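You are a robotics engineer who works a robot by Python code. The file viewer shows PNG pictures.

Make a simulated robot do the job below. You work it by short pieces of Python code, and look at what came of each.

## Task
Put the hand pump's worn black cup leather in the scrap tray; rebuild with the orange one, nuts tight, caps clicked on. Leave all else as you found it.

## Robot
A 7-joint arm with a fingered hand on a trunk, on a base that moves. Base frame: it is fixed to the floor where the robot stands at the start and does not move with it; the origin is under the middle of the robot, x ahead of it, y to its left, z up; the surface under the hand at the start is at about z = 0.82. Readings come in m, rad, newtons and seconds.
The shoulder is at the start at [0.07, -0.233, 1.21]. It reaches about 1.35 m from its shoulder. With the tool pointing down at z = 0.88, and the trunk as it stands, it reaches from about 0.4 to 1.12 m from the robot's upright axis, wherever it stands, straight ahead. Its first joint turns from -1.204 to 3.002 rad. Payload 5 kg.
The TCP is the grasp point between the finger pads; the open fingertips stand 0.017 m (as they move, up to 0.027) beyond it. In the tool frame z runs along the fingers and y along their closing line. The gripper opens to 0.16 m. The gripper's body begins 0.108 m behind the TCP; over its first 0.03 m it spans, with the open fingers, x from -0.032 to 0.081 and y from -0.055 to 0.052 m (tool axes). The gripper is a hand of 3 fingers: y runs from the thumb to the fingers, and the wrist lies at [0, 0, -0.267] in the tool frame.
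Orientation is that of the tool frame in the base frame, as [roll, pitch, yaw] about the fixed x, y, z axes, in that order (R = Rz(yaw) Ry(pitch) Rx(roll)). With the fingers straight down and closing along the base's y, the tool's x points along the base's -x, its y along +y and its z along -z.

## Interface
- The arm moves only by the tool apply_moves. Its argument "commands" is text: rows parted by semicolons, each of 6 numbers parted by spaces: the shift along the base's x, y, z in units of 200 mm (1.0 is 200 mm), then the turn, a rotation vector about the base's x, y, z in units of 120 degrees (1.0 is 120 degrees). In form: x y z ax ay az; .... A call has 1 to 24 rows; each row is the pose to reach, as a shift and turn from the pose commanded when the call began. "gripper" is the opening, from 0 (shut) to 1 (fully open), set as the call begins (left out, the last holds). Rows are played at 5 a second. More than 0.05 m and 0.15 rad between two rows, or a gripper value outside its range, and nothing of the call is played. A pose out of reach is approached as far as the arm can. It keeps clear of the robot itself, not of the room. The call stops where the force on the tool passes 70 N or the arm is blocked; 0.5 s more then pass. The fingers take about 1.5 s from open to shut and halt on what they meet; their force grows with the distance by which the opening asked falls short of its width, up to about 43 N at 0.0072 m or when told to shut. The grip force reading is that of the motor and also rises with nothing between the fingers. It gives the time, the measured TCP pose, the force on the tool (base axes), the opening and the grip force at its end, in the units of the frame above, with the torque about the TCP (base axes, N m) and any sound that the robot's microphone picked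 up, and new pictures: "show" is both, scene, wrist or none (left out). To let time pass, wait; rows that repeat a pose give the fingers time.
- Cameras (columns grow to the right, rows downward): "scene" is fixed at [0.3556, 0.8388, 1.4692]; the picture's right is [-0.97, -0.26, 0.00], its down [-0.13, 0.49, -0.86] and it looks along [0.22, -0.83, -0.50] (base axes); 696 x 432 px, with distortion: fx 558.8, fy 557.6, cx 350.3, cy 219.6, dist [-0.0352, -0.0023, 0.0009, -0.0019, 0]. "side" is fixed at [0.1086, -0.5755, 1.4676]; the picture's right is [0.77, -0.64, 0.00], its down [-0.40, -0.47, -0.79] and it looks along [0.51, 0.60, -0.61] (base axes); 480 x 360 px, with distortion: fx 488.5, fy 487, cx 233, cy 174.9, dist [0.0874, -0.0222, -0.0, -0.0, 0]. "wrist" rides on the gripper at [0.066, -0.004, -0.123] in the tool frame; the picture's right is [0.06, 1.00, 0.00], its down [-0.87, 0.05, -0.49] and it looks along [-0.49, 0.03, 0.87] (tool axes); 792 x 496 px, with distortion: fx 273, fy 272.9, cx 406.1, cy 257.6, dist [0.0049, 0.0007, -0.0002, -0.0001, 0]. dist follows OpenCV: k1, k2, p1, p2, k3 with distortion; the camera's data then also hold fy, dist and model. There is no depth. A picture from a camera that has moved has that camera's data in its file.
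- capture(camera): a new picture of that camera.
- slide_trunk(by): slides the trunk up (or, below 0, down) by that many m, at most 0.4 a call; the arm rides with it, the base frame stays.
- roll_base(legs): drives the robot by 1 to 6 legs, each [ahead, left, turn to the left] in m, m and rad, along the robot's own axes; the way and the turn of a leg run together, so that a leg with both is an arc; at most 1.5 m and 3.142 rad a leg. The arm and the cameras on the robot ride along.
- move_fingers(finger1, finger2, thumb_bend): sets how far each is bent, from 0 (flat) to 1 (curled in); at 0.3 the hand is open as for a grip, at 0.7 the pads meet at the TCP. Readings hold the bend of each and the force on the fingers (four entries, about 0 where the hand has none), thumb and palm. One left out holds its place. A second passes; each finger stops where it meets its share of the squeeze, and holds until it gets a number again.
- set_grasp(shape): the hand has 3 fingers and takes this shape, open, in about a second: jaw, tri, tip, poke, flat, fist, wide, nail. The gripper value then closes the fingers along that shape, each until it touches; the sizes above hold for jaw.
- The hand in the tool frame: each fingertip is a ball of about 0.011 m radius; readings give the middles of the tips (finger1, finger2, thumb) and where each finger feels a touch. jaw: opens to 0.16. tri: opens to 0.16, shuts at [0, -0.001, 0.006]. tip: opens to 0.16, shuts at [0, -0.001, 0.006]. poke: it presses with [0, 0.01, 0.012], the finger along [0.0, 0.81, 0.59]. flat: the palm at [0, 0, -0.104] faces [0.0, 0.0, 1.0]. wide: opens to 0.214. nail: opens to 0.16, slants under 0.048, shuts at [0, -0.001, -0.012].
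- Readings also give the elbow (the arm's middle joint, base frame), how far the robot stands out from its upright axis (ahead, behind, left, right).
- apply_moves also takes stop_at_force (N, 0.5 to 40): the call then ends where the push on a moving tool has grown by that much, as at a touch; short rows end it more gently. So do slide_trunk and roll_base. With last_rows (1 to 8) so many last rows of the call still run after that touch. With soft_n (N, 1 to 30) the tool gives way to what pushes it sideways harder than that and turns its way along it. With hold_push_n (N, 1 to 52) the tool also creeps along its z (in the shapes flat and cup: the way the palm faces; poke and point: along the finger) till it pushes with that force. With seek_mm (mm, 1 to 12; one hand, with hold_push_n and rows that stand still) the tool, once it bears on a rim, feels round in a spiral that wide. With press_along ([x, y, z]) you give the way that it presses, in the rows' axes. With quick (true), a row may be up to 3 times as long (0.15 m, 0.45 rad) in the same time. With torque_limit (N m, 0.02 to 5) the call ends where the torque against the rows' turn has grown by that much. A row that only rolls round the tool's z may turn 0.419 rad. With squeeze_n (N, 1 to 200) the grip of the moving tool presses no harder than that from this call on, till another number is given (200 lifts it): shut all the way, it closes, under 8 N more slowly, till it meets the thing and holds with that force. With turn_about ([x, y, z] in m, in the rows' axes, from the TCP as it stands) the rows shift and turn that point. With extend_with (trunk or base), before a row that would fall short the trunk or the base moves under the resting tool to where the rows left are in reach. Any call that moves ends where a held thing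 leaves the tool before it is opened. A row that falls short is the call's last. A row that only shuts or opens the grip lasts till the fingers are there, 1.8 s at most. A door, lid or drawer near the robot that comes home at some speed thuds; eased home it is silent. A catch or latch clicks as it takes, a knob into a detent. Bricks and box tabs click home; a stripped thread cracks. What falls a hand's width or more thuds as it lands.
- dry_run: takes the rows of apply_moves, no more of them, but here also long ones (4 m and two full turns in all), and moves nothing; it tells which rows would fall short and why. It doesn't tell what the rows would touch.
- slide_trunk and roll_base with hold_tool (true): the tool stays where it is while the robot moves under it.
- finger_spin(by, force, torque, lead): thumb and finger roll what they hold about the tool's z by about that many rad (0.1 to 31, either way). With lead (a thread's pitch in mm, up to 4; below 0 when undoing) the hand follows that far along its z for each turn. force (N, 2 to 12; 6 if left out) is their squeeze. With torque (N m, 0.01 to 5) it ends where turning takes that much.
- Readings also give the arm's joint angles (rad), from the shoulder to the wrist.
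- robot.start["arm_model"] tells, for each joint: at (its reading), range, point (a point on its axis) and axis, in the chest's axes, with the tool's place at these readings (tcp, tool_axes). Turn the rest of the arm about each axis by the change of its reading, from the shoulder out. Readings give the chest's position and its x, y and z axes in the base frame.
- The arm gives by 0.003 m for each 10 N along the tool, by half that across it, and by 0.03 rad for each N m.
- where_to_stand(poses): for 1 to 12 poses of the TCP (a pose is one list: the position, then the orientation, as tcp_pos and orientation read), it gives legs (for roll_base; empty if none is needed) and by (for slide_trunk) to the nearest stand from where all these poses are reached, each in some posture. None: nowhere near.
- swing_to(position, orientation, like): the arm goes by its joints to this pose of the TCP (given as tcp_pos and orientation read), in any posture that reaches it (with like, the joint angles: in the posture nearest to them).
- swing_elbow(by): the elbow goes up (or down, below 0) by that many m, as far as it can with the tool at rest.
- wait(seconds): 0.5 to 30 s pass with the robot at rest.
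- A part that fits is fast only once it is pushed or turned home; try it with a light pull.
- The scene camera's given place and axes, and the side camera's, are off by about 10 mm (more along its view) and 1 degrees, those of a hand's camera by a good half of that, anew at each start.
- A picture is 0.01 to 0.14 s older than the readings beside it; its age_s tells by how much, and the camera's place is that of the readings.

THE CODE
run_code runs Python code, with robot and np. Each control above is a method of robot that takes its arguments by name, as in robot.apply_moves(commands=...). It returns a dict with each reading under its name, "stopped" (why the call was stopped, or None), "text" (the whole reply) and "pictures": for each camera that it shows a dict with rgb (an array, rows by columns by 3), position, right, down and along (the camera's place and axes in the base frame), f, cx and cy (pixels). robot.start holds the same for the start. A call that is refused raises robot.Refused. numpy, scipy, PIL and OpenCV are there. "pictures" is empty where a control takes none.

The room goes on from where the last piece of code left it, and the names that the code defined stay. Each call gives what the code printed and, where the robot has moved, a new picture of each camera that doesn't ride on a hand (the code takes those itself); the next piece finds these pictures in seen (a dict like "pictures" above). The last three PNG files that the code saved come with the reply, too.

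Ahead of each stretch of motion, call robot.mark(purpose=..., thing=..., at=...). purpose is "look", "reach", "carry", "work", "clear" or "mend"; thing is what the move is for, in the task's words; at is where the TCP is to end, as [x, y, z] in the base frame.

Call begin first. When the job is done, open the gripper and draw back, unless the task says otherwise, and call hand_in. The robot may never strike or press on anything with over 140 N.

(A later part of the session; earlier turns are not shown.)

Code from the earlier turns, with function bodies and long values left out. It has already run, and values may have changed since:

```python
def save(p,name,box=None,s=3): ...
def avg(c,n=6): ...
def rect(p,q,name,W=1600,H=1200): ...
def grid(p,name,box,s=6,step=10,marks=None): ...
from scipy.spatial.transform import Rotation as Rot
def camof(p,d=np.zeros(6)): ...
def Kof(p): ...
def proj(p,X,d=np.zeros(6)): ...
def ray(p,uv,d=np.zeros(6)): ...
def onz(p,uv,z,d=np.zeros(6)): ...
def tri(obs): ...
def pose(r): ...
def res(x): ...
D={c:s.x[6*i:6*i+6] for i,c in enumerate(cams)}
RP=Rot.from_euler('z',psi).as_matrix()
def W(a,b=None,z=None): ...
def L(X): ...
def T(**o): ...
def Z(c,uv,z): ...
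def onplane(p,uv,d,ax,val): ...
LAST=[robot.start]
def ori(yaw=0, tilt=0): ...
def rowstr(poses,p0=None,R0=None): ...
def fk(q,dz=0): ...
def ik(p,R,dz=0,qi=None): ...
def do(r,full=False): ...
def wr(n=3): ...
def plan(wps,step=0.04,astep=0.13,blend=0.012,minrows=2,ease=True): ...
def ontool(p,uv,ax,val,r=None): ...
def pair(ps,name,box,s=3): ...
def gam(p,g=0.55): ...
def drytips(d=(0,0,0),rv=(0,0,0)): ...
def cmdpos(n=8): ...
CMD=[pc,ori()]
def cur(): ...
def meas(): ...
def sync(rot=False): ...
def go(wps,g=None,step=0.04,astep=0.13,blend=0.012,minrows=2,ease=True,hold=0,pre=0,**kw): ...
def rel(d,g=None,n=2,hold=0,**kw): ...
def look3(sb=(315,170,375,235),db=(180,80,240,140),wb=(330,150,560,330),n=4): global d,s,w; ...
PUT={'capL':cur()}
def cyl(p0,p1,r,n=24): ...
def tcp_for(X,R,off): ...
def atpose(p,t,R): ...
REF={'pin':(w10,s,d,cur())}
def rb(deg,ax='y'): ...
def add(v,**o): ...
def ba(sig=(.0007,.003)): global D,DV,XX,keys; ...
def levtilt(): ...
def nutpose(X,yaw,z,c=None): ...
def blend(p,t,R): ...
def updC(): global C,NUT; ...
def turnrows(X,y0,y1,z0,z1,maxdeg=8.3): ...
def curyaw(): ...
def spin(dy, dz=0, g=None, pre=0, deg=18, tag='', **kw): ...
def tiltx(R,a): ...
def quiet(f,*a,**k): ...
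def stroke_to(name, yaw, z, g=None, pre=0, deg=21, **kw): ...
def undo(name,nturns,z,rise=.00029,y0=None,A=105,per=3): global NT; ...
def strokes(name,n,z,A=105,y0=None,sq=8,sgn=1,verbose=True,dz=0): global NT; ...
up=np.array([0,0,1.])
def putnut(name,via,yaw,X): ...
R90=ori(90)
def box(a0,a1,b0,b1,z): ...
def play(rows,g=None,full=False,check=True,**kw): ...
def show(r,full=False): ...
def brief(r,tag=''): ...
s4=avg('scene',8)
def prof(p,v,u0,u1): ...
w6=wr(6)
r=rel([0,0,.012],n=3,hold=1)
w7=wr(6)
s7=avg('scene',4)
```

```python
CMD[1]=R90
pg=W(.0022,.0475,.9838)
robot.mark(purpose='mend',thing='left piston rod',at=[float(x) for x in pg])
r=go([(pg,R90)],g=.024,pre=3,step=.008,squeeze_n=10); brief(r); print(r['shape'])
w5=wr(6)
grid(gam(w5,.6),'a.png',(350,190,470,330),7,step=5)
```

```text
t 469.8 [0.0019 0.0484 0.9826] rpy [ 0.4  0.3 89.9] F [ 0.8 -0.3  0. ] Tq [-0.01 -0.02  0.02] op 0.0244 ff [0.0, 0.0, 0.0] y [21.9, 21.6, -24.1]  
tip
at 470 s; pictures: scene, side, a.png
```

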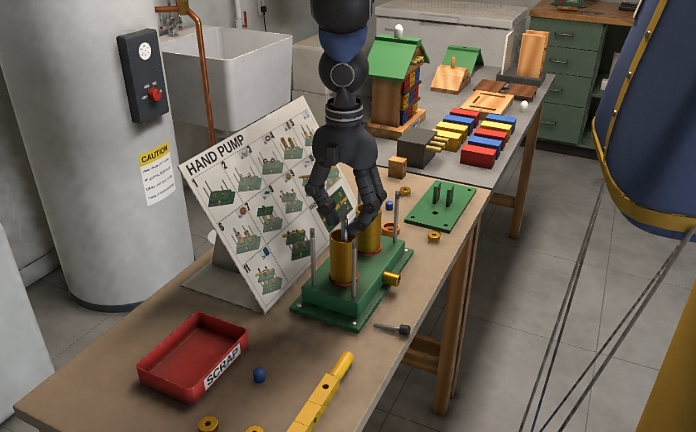

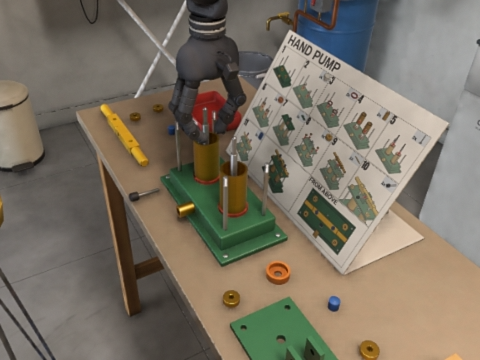

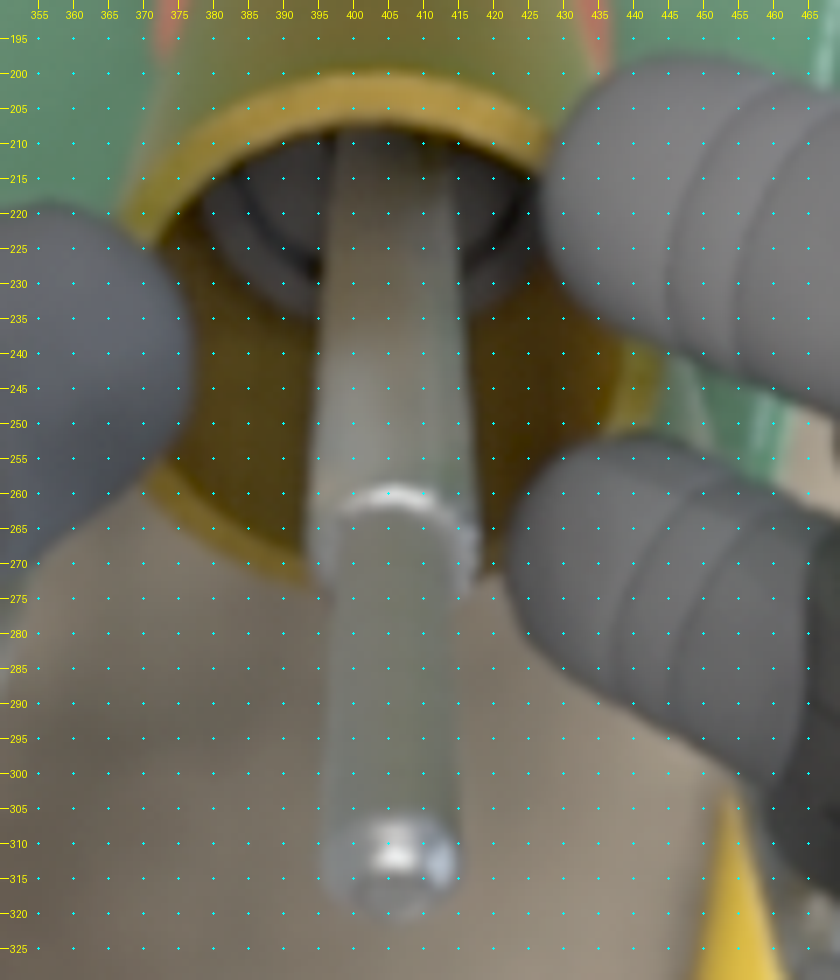

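```python
for z in (.9826,.984):
    print(z,ontool(w5,[[393.2,268.3],[418,269],[405.7,258.6]],2,z-.990),ontool(w5,[[405.4,314.5]],2,z-1.0225),ontool(w5,[[403,199.5],[403,207.3],[444.5,244]],2,z-.959),sep='\n')
print(ontool(w5,[[447,217.5],[440,271],[351.5,244]],2,.0058))
grid(gam(w5,.5),'a.png',(300,190,490,310),6,step=5)
```

```text
0.9826
[[-0.0067 -0.0054 -0.0074]
 [-0.0063  0.0067 -0.0074]
 [-0.0008  0.0003 -0.0074]]
[[-0.0067  0.0008 -0.0399]]
[[ 0.018  -0.0026  0.0236]
 [ 0.0136 -0.0023  0.0236]
 [-0.0074  0.0235  0.0236]]
0.984
[[-0.0076 -0.0055 -0.006 ]
 [-0.0072  0.0068 -0.006 ]
 [-0.0016  0.0004 -0.006 ]]
[[-0.008   0.0009 -0.0385]]
[[ 0.0175 -0.0026  0.025 ]
 [ 0.0131 -0.0023  0.025 ]
 [-0.0081  0.0238  0.025 ]]
[[ 0.0162  0.0194  0.0058]
 [-0.0151  0.02    0.0058]
 [-0.0017 -0.0279  0.0058]]
at 470 s; pictures: a.png
```

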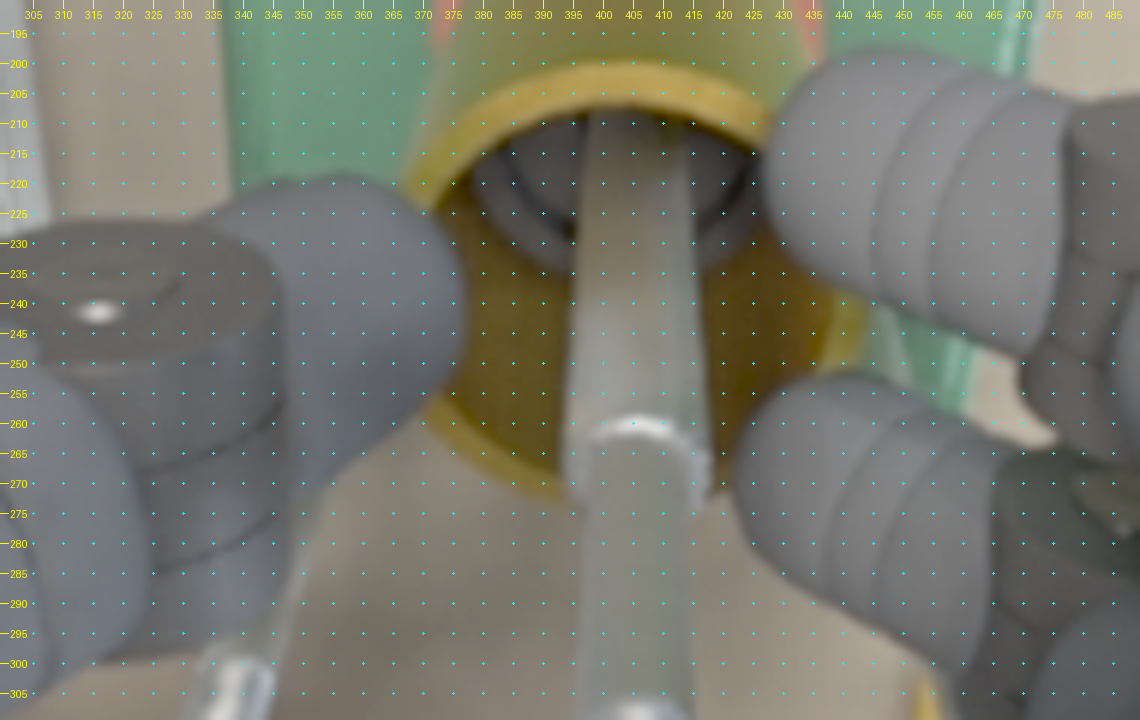

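```python
r=do(robot.move_fingers(finger2=.715,thumb_bend=.705)); brief(r); print(r['bend'],r['fingertips'],r['finger_force'])
c=robot.capture(camera='wrist');print([k for k in c.keys()])
w6=wr(6)
grid(gam(w6,.6),'a.png',(350,190,470,330),7,step=5)
print(c['text'])
```

```text
mean force: [-0.18, 0.15, -0.07]
    touch: [-, [-0.0107, 0.0058, 0.007], [-0.0053, -0.0053, 0.0053]]
 t 471.1 [0.0019 0.0484 0.9829] rpy [ 0.4  0.3 89.9] F [ 0.2  0.6 -0.3] Tq [0.01 0.01 0.02] op 0.0235 ff [0.1, 3.1, 2.7] y [21.9, 14.5, -13.2]  
[0.64, 0.68, 0.7] [[0.0148, 0.0219, 0.0063], [-0.015, 0.0145, 0.0071], [-0.0004, -0.0132, 0.0055]] 3.0
['stopped', 'text', 'taken', 'pictures']
taken
at 471 s; pictures: scene, side, a.png
```

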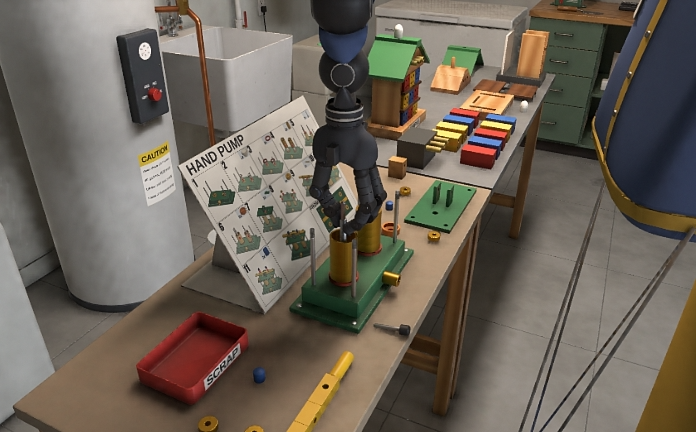

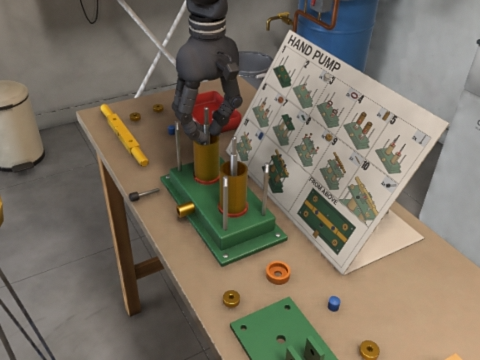

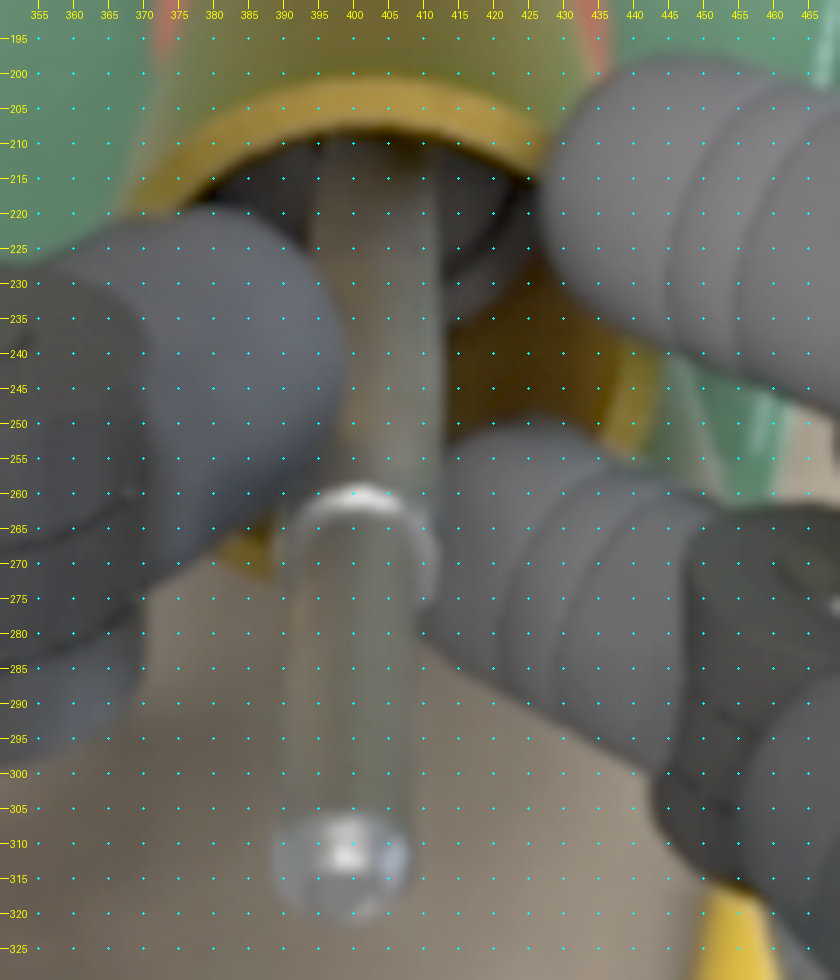

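```python
robot.mark(purpose='carry',thing='left piston with the worn cup leather',at=[float(x) for x in W(-.01,.22,.91)])
r=rel([.001,0,.008],n=2,hold=2); brief(r); print(r['bend'],r['fingertips'],r['finger_force'])
w7=wr(6);s7=avg('scene',4)
pair([gam(w6,.6),gam(w7,.6)],'a.png',(360,190,460,330),7)
pair([gam(s4,.7),gam(s7,.7)],'b.png',(315,175,385,295),7)
```

```text
mean force: [-0.09, 0.55, -1.25]
    touch: [-, [-0.0125, 0.0067, 0.0072], [-0.0065, -0.0043, 0.0055]]
 t 472.2 [0.0031 0.0463 0.9917] rpy [ 0.2  0.3 89.8] F [ 0.  -1.1 -1.7] Tq [-0.03 -0.01 -0.01] op 0.0224 ff [0.0, 5.5, 5.5] y [21.9, 14.5, -11.6]  
[0.64, 0.68, 0.7] [[0.0148, 0.0219, 0.0063], [-0.015, 0.0145, 0.0071], [-0.0002, -0.0116, 0.0053]] 5.5
at 472 s; pictures: scene, side, a.png, b.png
```

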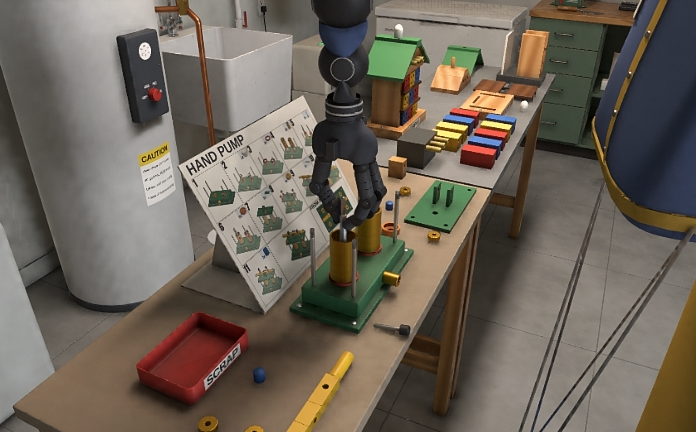

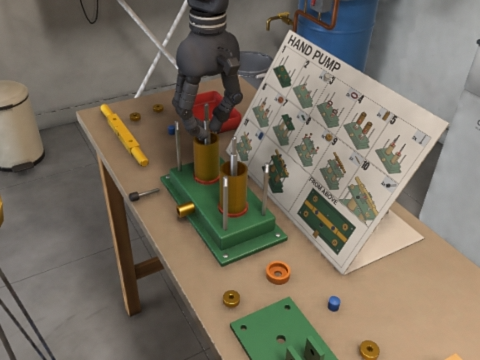

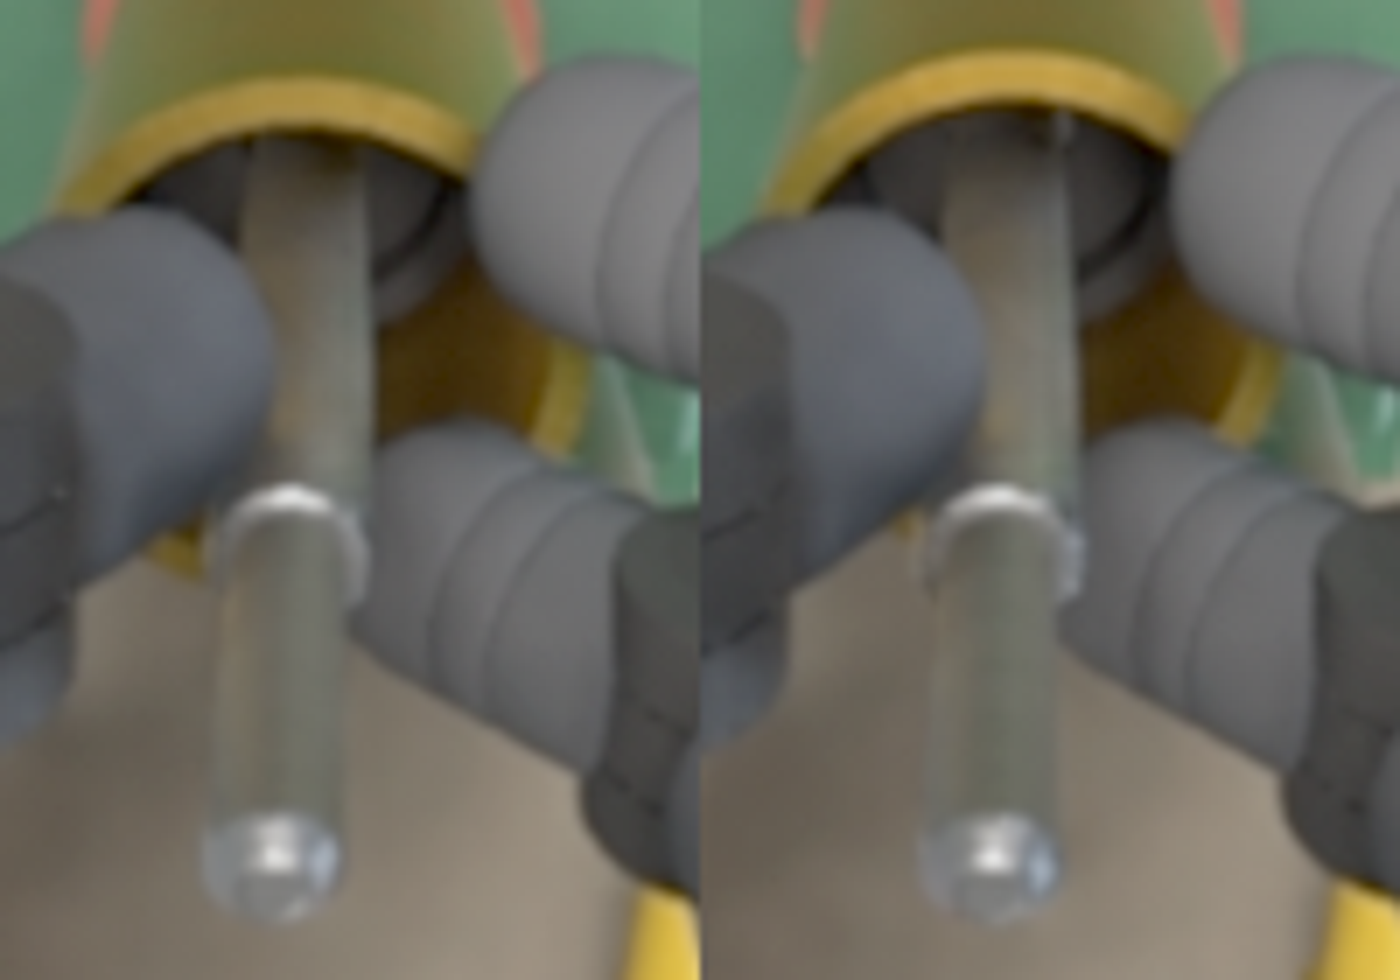

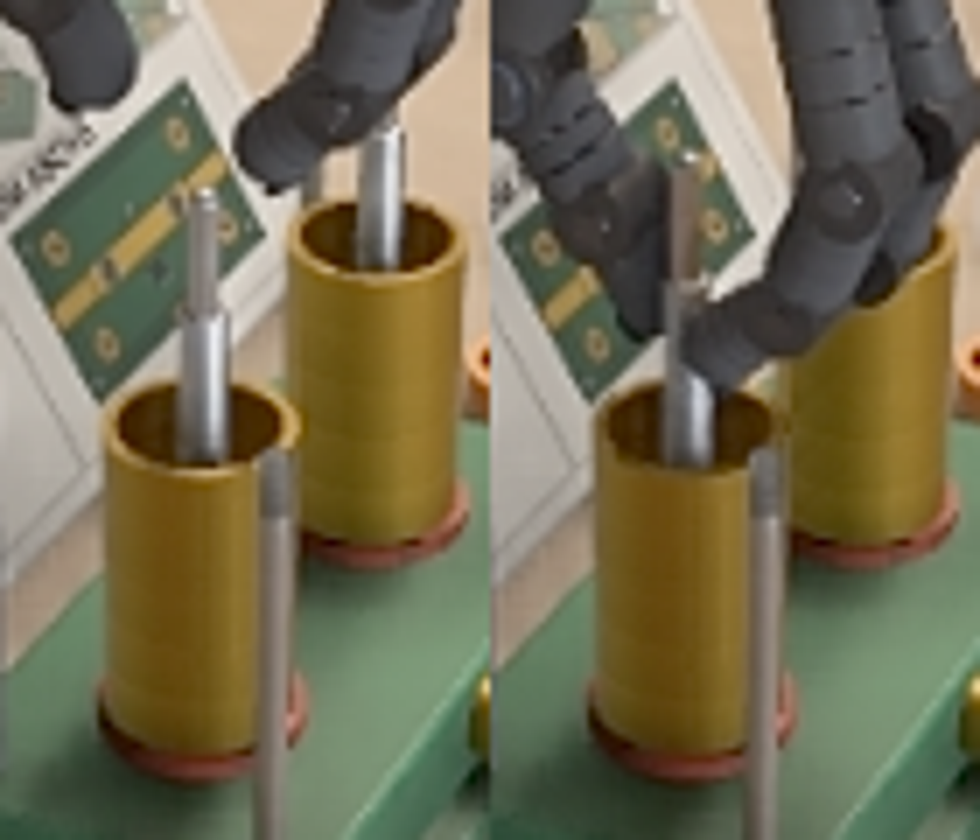

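```python
p,R=cur()
r=go([(p+RP@np.array([-.002,0,.006]),R),(p+RP@np.array([-.002,0,.042]),R)],step=.006,ease=False,blend=0,stop_at_force=3); brief(r); print(r['bend'],r['fingertips'],r['finger_force'])
w8=wr(6);s8=avg('scene',4)
pair([gam(w7,.6),gam(w8,.6)],'a.png',(360,170,460,330),6)
pair([gam(s4,.7),gam(s8,.7)],'b.png',(315,155,385,295),7)
```

```text
touch: [-, [-0.0127, 0.0068, 0.0071], [-0.0062, -0.0041, 0.0051]]
 t 474.3 [0.0012 0.0473 1.0349] rpy [ 0.2  0.3 89.8] F [-0.3  0.4 -1.4] Tq [ 0.03 -0.05  0.01] op 0.0224 ff [0.1, 5.5, 5.5] y [21.9, 14.5, -11.6]  
[0.64, 0.68, 0.7] [[0.0148, 0.0219, 0.0063], [-0.015, 0.0145, 0.0071], [-0.0002, -0.0116, 0.0053]] 5.6
at 474 s; pictures: scene, side, a.png, b.png
```

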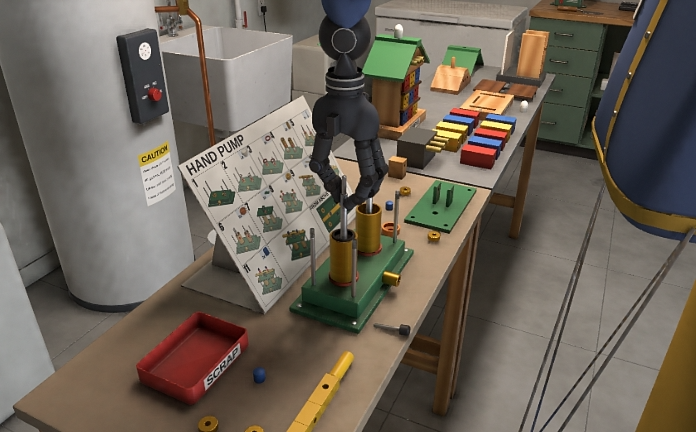

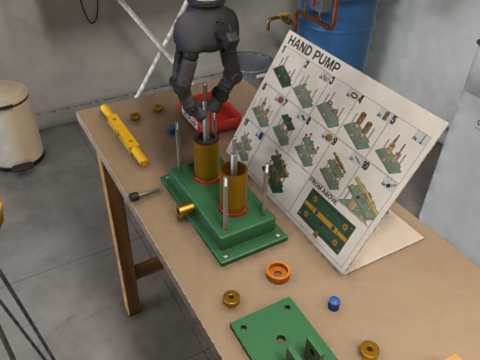

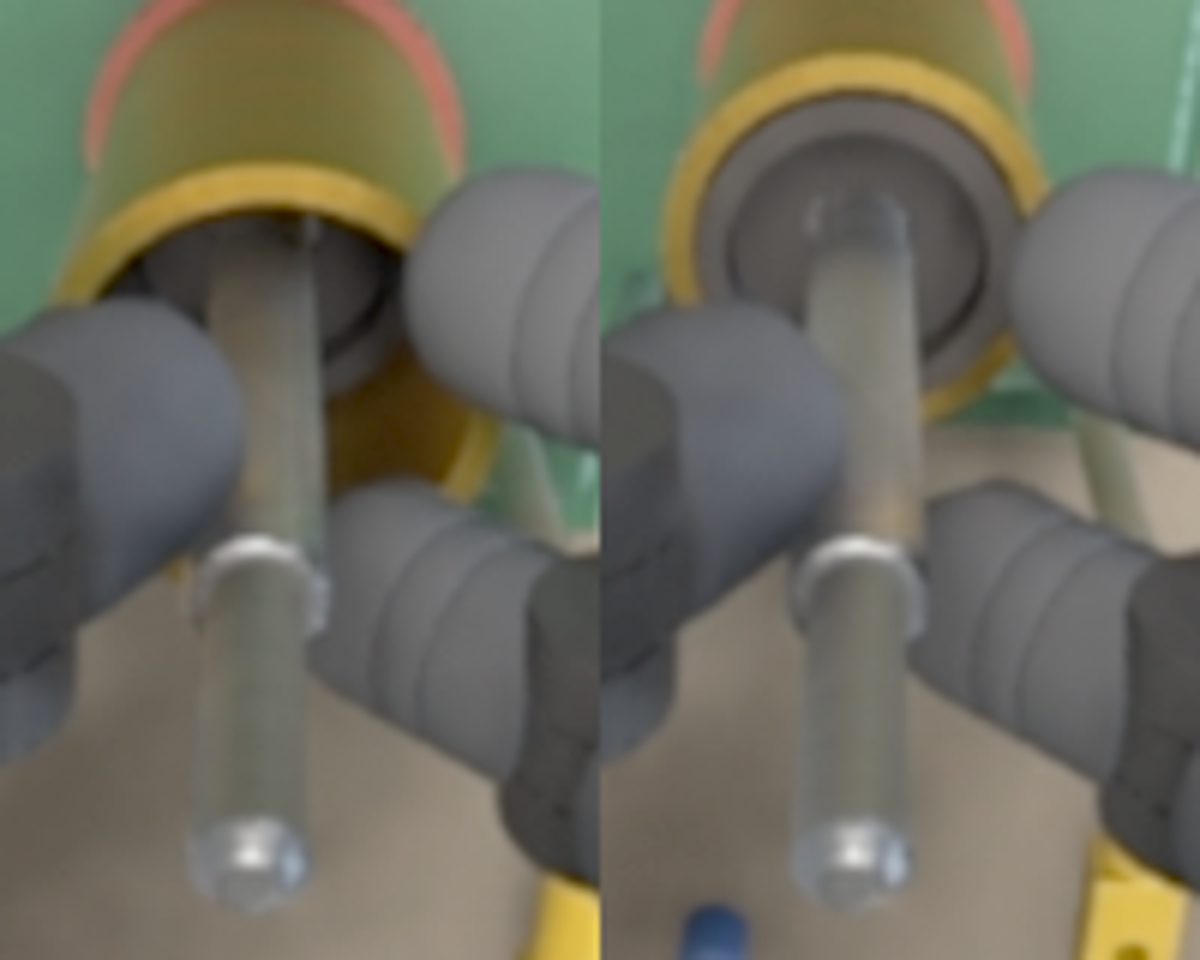

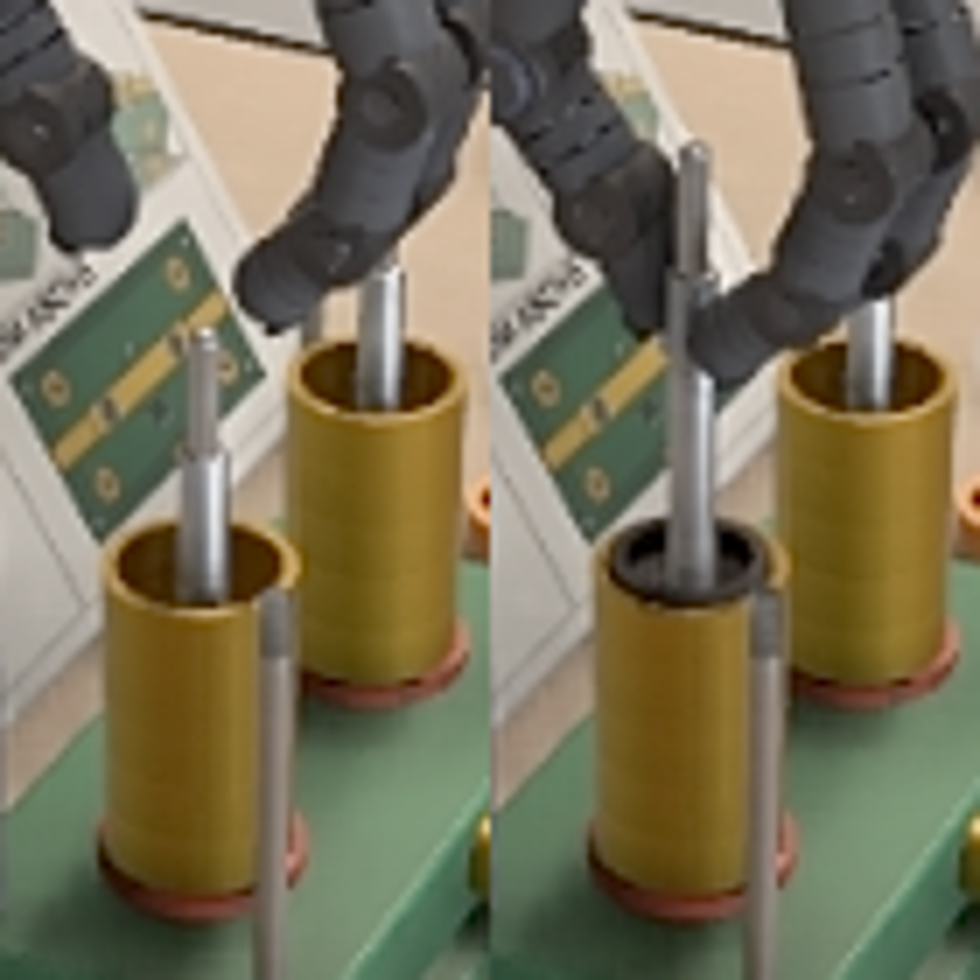

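```python
REF['piston_mouth']=(w8,s8,avg('side',4),LAST[0],cur())
p,R=cur()
r=go([(p+up*.036,R)],step=.007,ease=False,blend=0,stop_at_force=3); brief(r)
w9=wr(6);s9=avg('scene',6);d9=avg('side',6)
REF['piston_out']=(w9,s9,d9,LAST[0],cur())
grid(gam(w9,.6),'a.png',(350,150,470,330),6,step=5)
grid(gam(s9,.7),'b.png',(315,145,385,255),9,step=5)
grid(gam(d9,.7),'c.png',(170,60,250,170),9,step=5)
```

```text
touch: [-, [-0.0124, 0.0068, 0.0078], [-0.006, -0.0046, 0.0052]]
 t 476.1 [0.0014 0.0477 1.0688] rpy [ 0.4  0.3 89.9] F [-0.8  0.3 -1.4] Tq [-0.01  0.02  0.01] op 0.0224 ff [0.1, 5.6, 5.6] y [21.9, 14.5, -11.6]
at 476 s; pictures: scene, side, a.png, b.png, c.png
```

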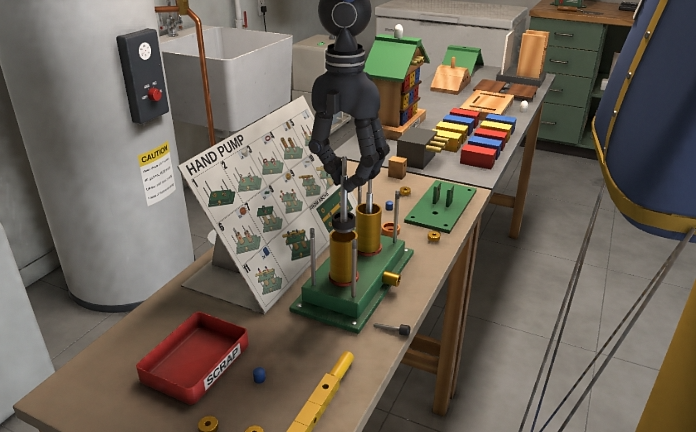

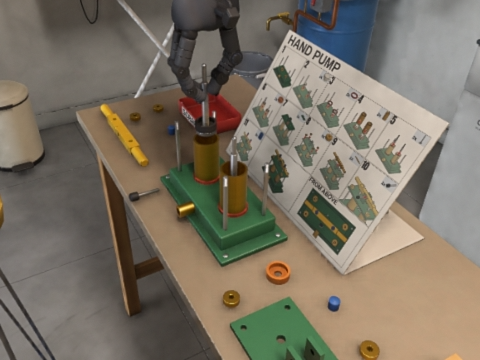

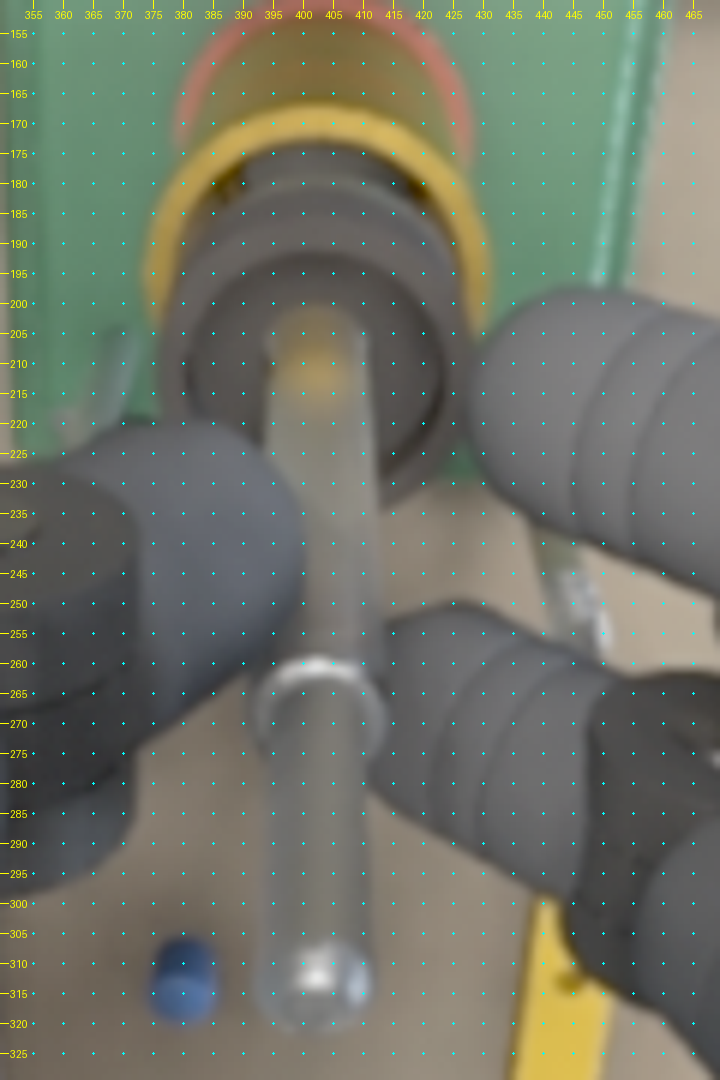

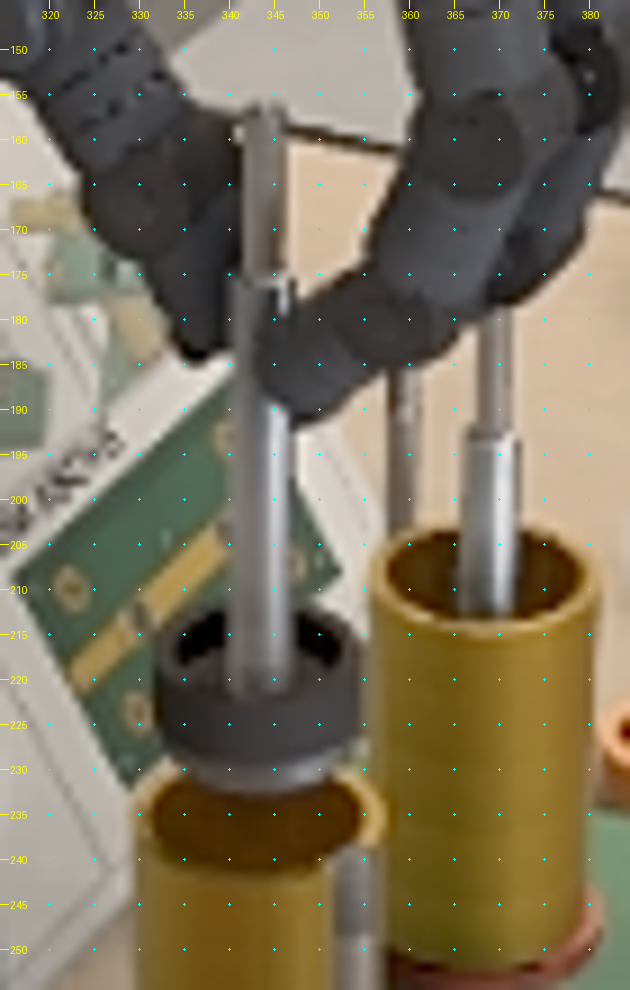

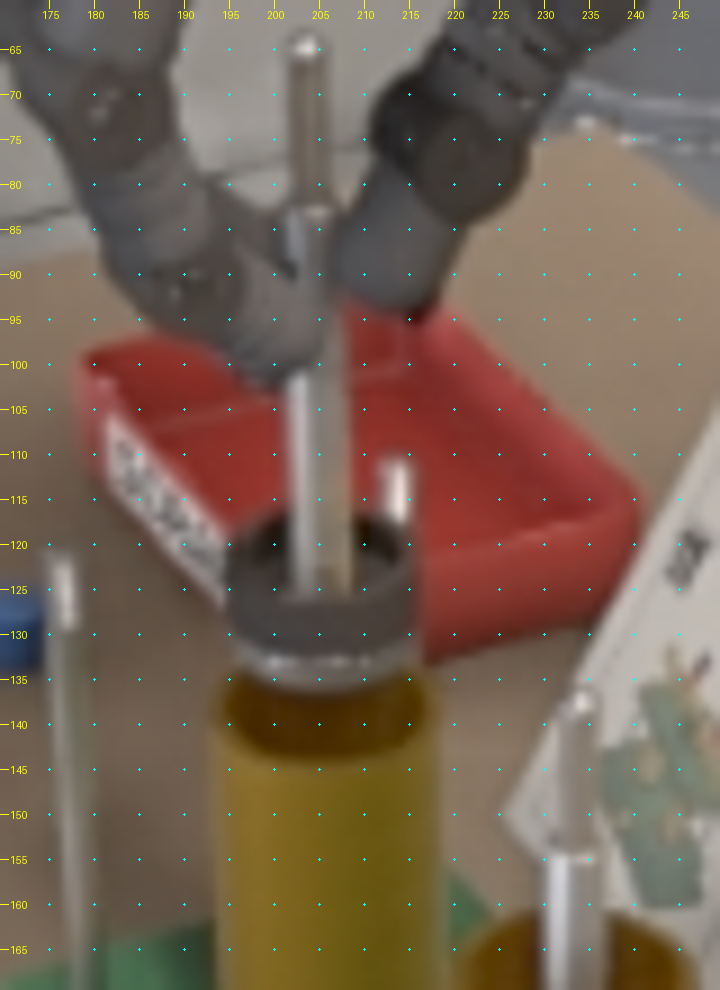

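```python
def ring(a,b,z,r,n=20):
    th=np.linspace(0,2*np.pi,n,endpoint=False);return np.array([W(a+r*np.cos(t),b+r*np.sin(t),z) for t in th])
a0,b0=.002,.056;dz=.086
M=np.r_[ring(a0,b0,.9105+dz,.0203),ring(a0,b0,.8975+dz,.0203),ring(a0,b0,.891+dz,.0192),ring(a0,b0,.990+dz,.0062,8),[W(a0,b0,1.0225+dz)],ring(a0,b0,.959,.025)]
grid(gam(s9,.7),'b.png',(320,150,370,250),10,step=5,marks=proj(s9,M,D['scene']))
grid(gam(d9,.7),'c.png',(180,55,230,155),10,step=5,marks=proj(d9,M,D['side']))
grid(gam(w9,.6),'a.png',(350,150,470,330),6,step=5,marks=proj(w9,M,D['wrist']))
```

```text
at 476 s; pictures: b.png, c.png, a.png
```

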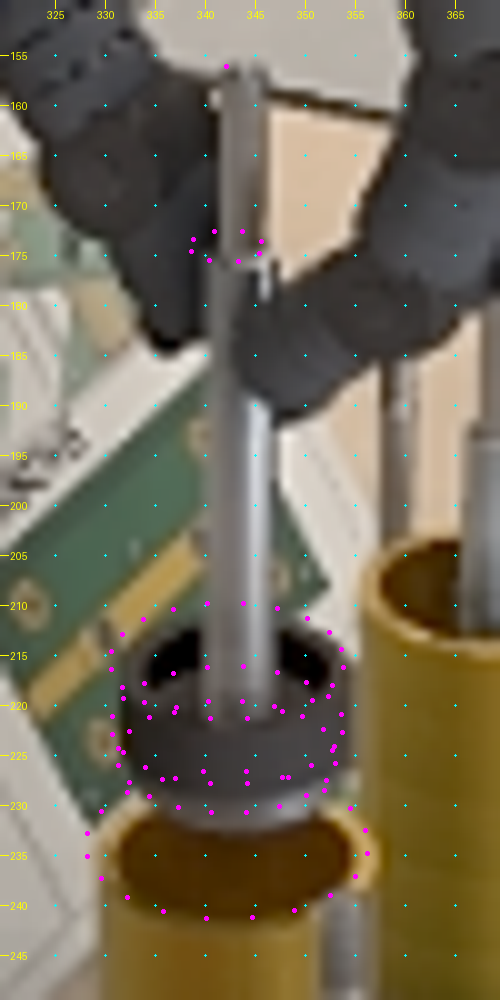

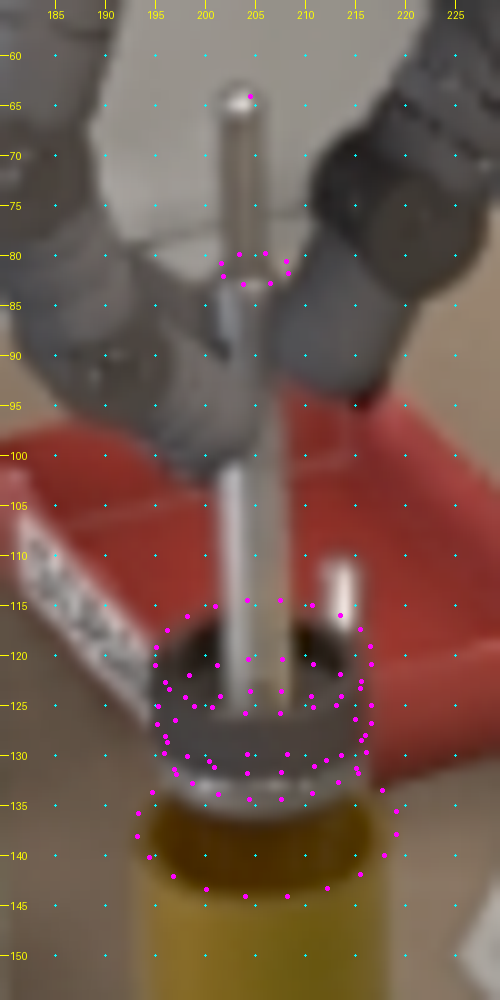

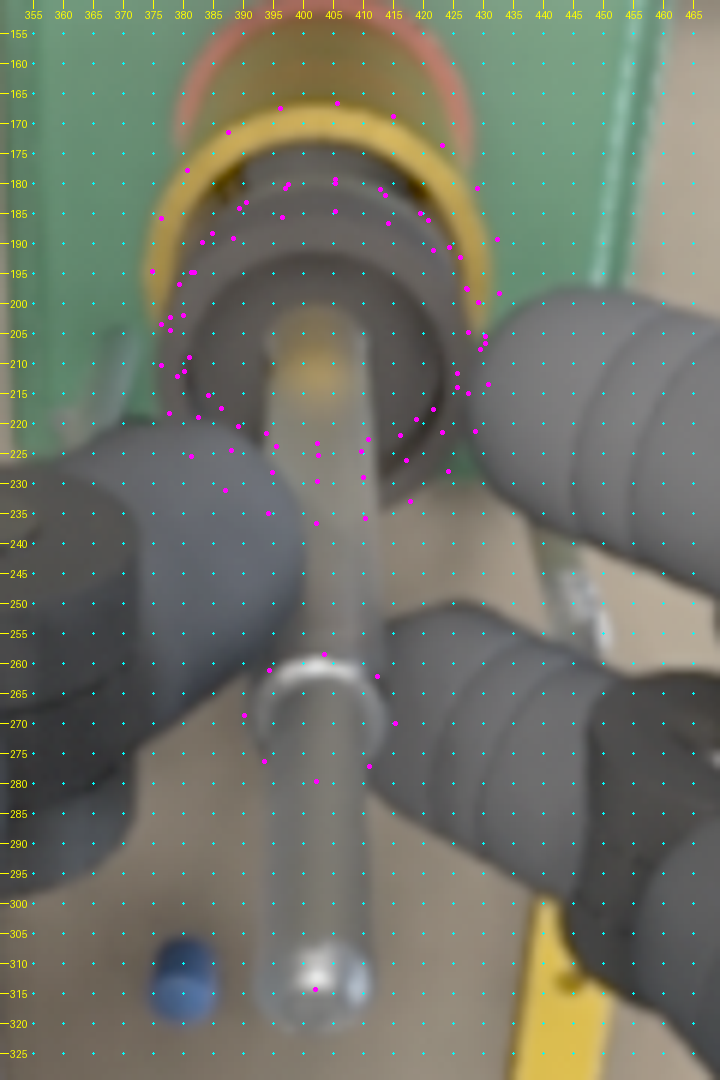

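```python
p,R=cur()
pe=W(0,.211,.916)
robot.mark(purpose='carry',thing='left piston with the worn cup leather',at=[float(x) for x in pe])
r=go([(W(.001,.08,1.074),R),(W(0,.17,1.07),R),(W(0,.209,1.0),R),(pe+up*.03,R),(pe+up*.010,R)],step=.024,blend=.015); brief(r)
w9=wr(4);s9=avg('scene',4)
pair([gam(REF['piston_out'][0],.6),gam(w9,.6)],'a.png',(360,170,460,330),6)
if not r['stopped']:
    r=go([(pe-up*.003,R)],step=.002,ease=False,stop_at_force=1.5); brief(r)
s9=avg('scene',4)
grid(gam(s9,.7),'b.png',(255,250,345,370),7,step=5)
```

```text
touch: [-, [-0.012, 0.0059, 0.0072], [-0.0059, -0.0044, 0.005]]
 t 479.3 [-0.0006  0.2103  0.9251] rpy [ 0.4  0.3 89.9] F [-0.3 -0.3 -0.7] Tq [ 0.   -0.01  0.06] op 0.0224 ff [0.1, 5.6, 5.5] y [21.9, 14.5, -11.6]  
    touch: [-, [-0.0115, 0.0066, 0.0064], [-0.0055, -0.0036, 0.0051]]
    stopped in row 6: the force on the tool changed by as much as was asked; the commanded pose now lies on the row's line, as far along as the tool got
    cmd [-0.      0.2112  0.9173]
 t 481.1 [-0.0003  0.211   0.9169] rpy [ 0.4  0.3 89.9] F [-0.4  0.2 -0.5] Tq [ 0.01 -0.01 -0.02] op 0.0224 ff [0.0, 5.7, 5.9] y [21.9, 14.5, -11.6] stopped in row 6: the force on the tool changed by as much as was asked; the commanded pose now lies on the row's line, as far along as the tool got
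at 481 s; pictures: scene, side, a.png, b.png
```

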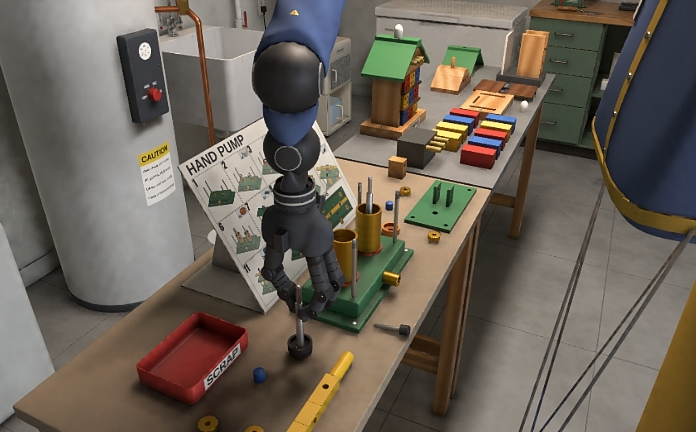

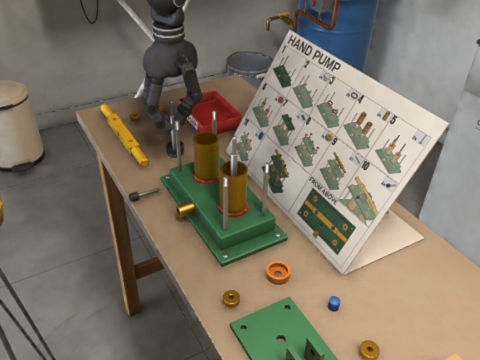

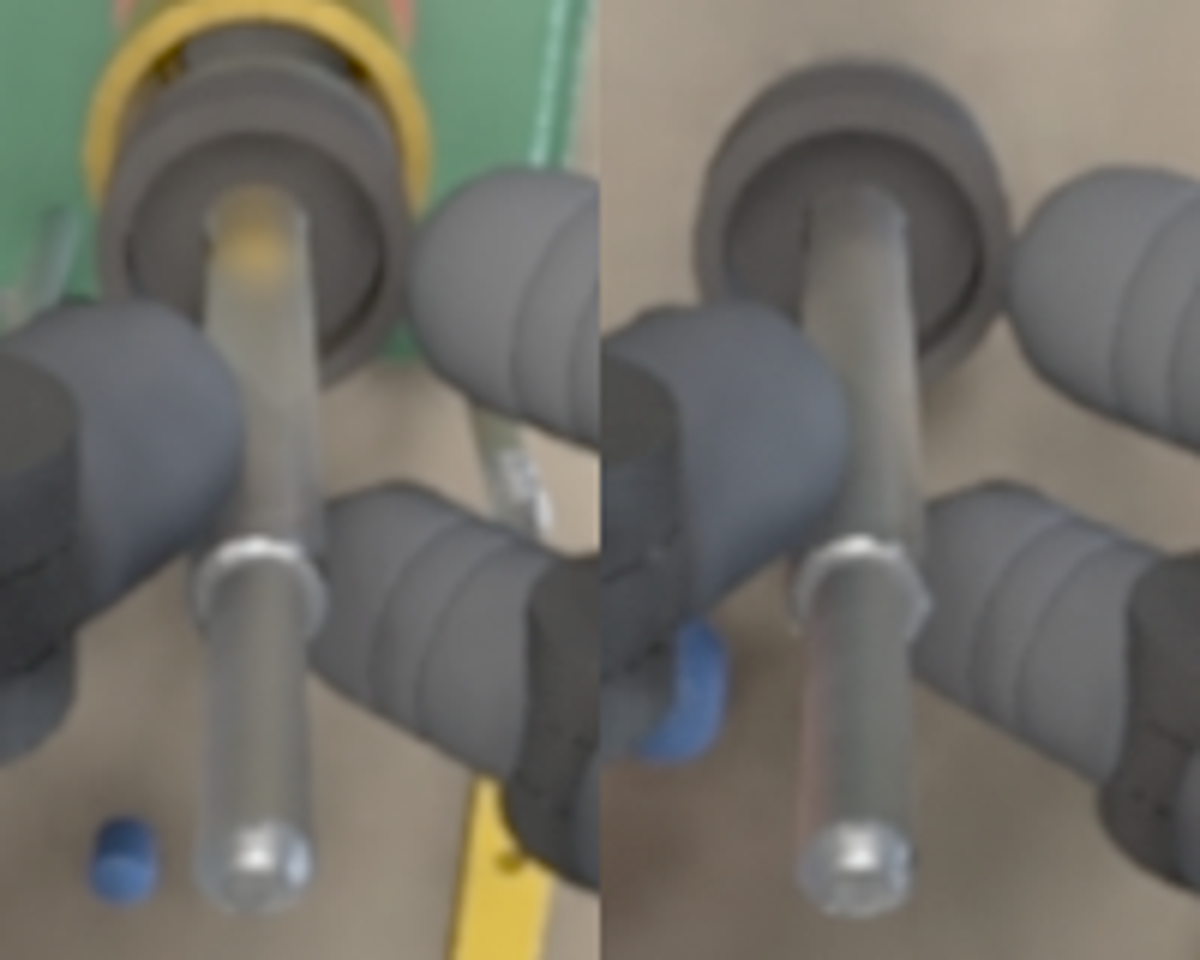

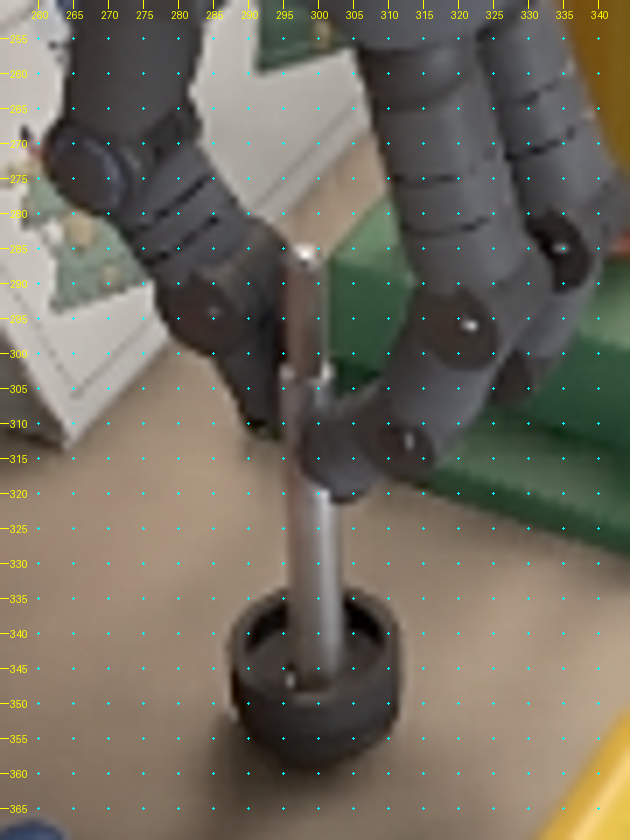

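```python
PUT['piston']=cur(); REF['piston_table']=(wr(4),avg('scene',4),avg('side',4),LAST[0],cur())
U=np.array([-.241,.971,0.]);U/=np.linalg.norm(U);CC=np.array([-.008,.0005,.0055])
def leanpose(X,th,psi=0):
    R=ori(90+psi)@Rot.from_rotvec(U*np.radians(th)).as_matrix()
    return np.array(X)-R@CC,R
p,R=leanpose(W(0,.22,.836),28);print('up in tool',R.T@up,'wrist',L(p-R[:,2]*.267))
print(ontool(REF['piston_table'][0],[[403,269.5]],2,-.0065),L(onz(REF['piston_table'][0],[403,269.5],.9223,D['wrist'])),L(onz(REF['piston_table'][0],[402.3,211],.840,D['wrist'])))
PA,PB=.0005,.2197
wps=[leanpose(W(PA,PB,.905),6),leanpose(W(PA,PB,.872),24),leanpose(W(PA,PB,.848),28)]
print(robot.dry_run(commands=rowstr(plan(wps,.02,.09,.01)))['text'])
```

```text
up in tool [ 0.4556  0.1131 -0.8829] wrist [0.0315 0.337  1.0802]
[[-0.0089 -0.0007 -0.0065]] [0.0005 0.2206 0.9223] [0.0016 0.2206 0.84  ]
every row is in reach
fingertips at the last pose, as now bent (base frame): [[0.575, 0.189, 0.861], [0.586, 0.213, 0.845], [0.61, 0.195, 0.851]]
at 481 s; pictures: scene, side
```

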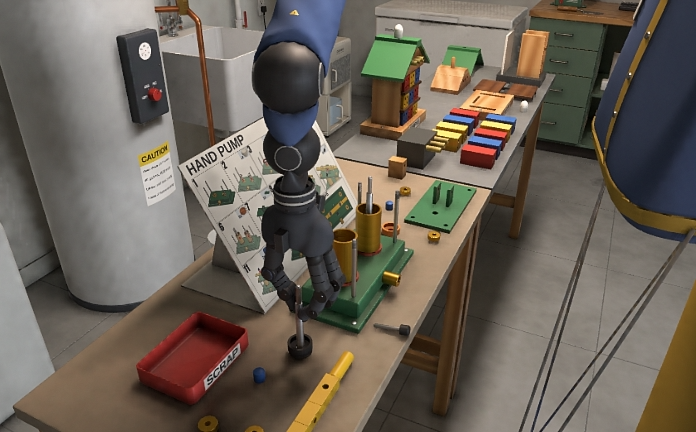

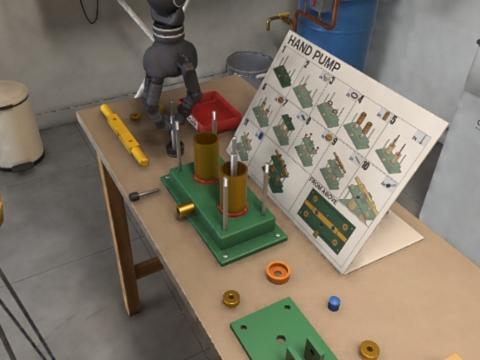

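```python
PA,PB=.0008,.2203
robot.mark(purpose='reach',thing='worn black cup leather',at=[float(x) for x in leanpose(W(PA,PB,.836),28)[0]])
wps=[leanpose(W(PA,PB,.905),6),leanpose(W(PA,PB,.875),24),leanpose(W(PA,PB,.848),28)]
r=go(wps,g=.052,pre=3,step=.016,astep=.085,blend=.006,squeeze_n=8); brief(r)
w9=wr(6);s9=avg('scene',6);d9=avg('side',4)
M=np.r_[ring(PA,PB,.8398,.0203),[W(PA,PB,.9548)],ring(PA,PB,.9223,.0062,8)]
grid(gam(w9,.6),'a.png',(310,160,510,330),5,step=10,marks=proj(w9,M,D['wrist']))
grid(gam(s9,.7),'b.png',(225,230,365,380),6,step=10,marks=proj(s9,M,D['scene']))
grid(gam(d9,.7),'c.png',(110,30,240,170),6,step=10)
```

```text
t 485.5 [0.0033 0.2178 0.8565] rpy [ 7.4 27.6 91.6] F [ 0.3 -0.7 -0.3] Tq [-0.02 -0.02  0.  ] op 0.052 ff [0.0, 0.0, 0.0] y [36.8, 36.1, -38.6]
at 486 s; pictures: scene, side, a.png, b.png, c.png
```

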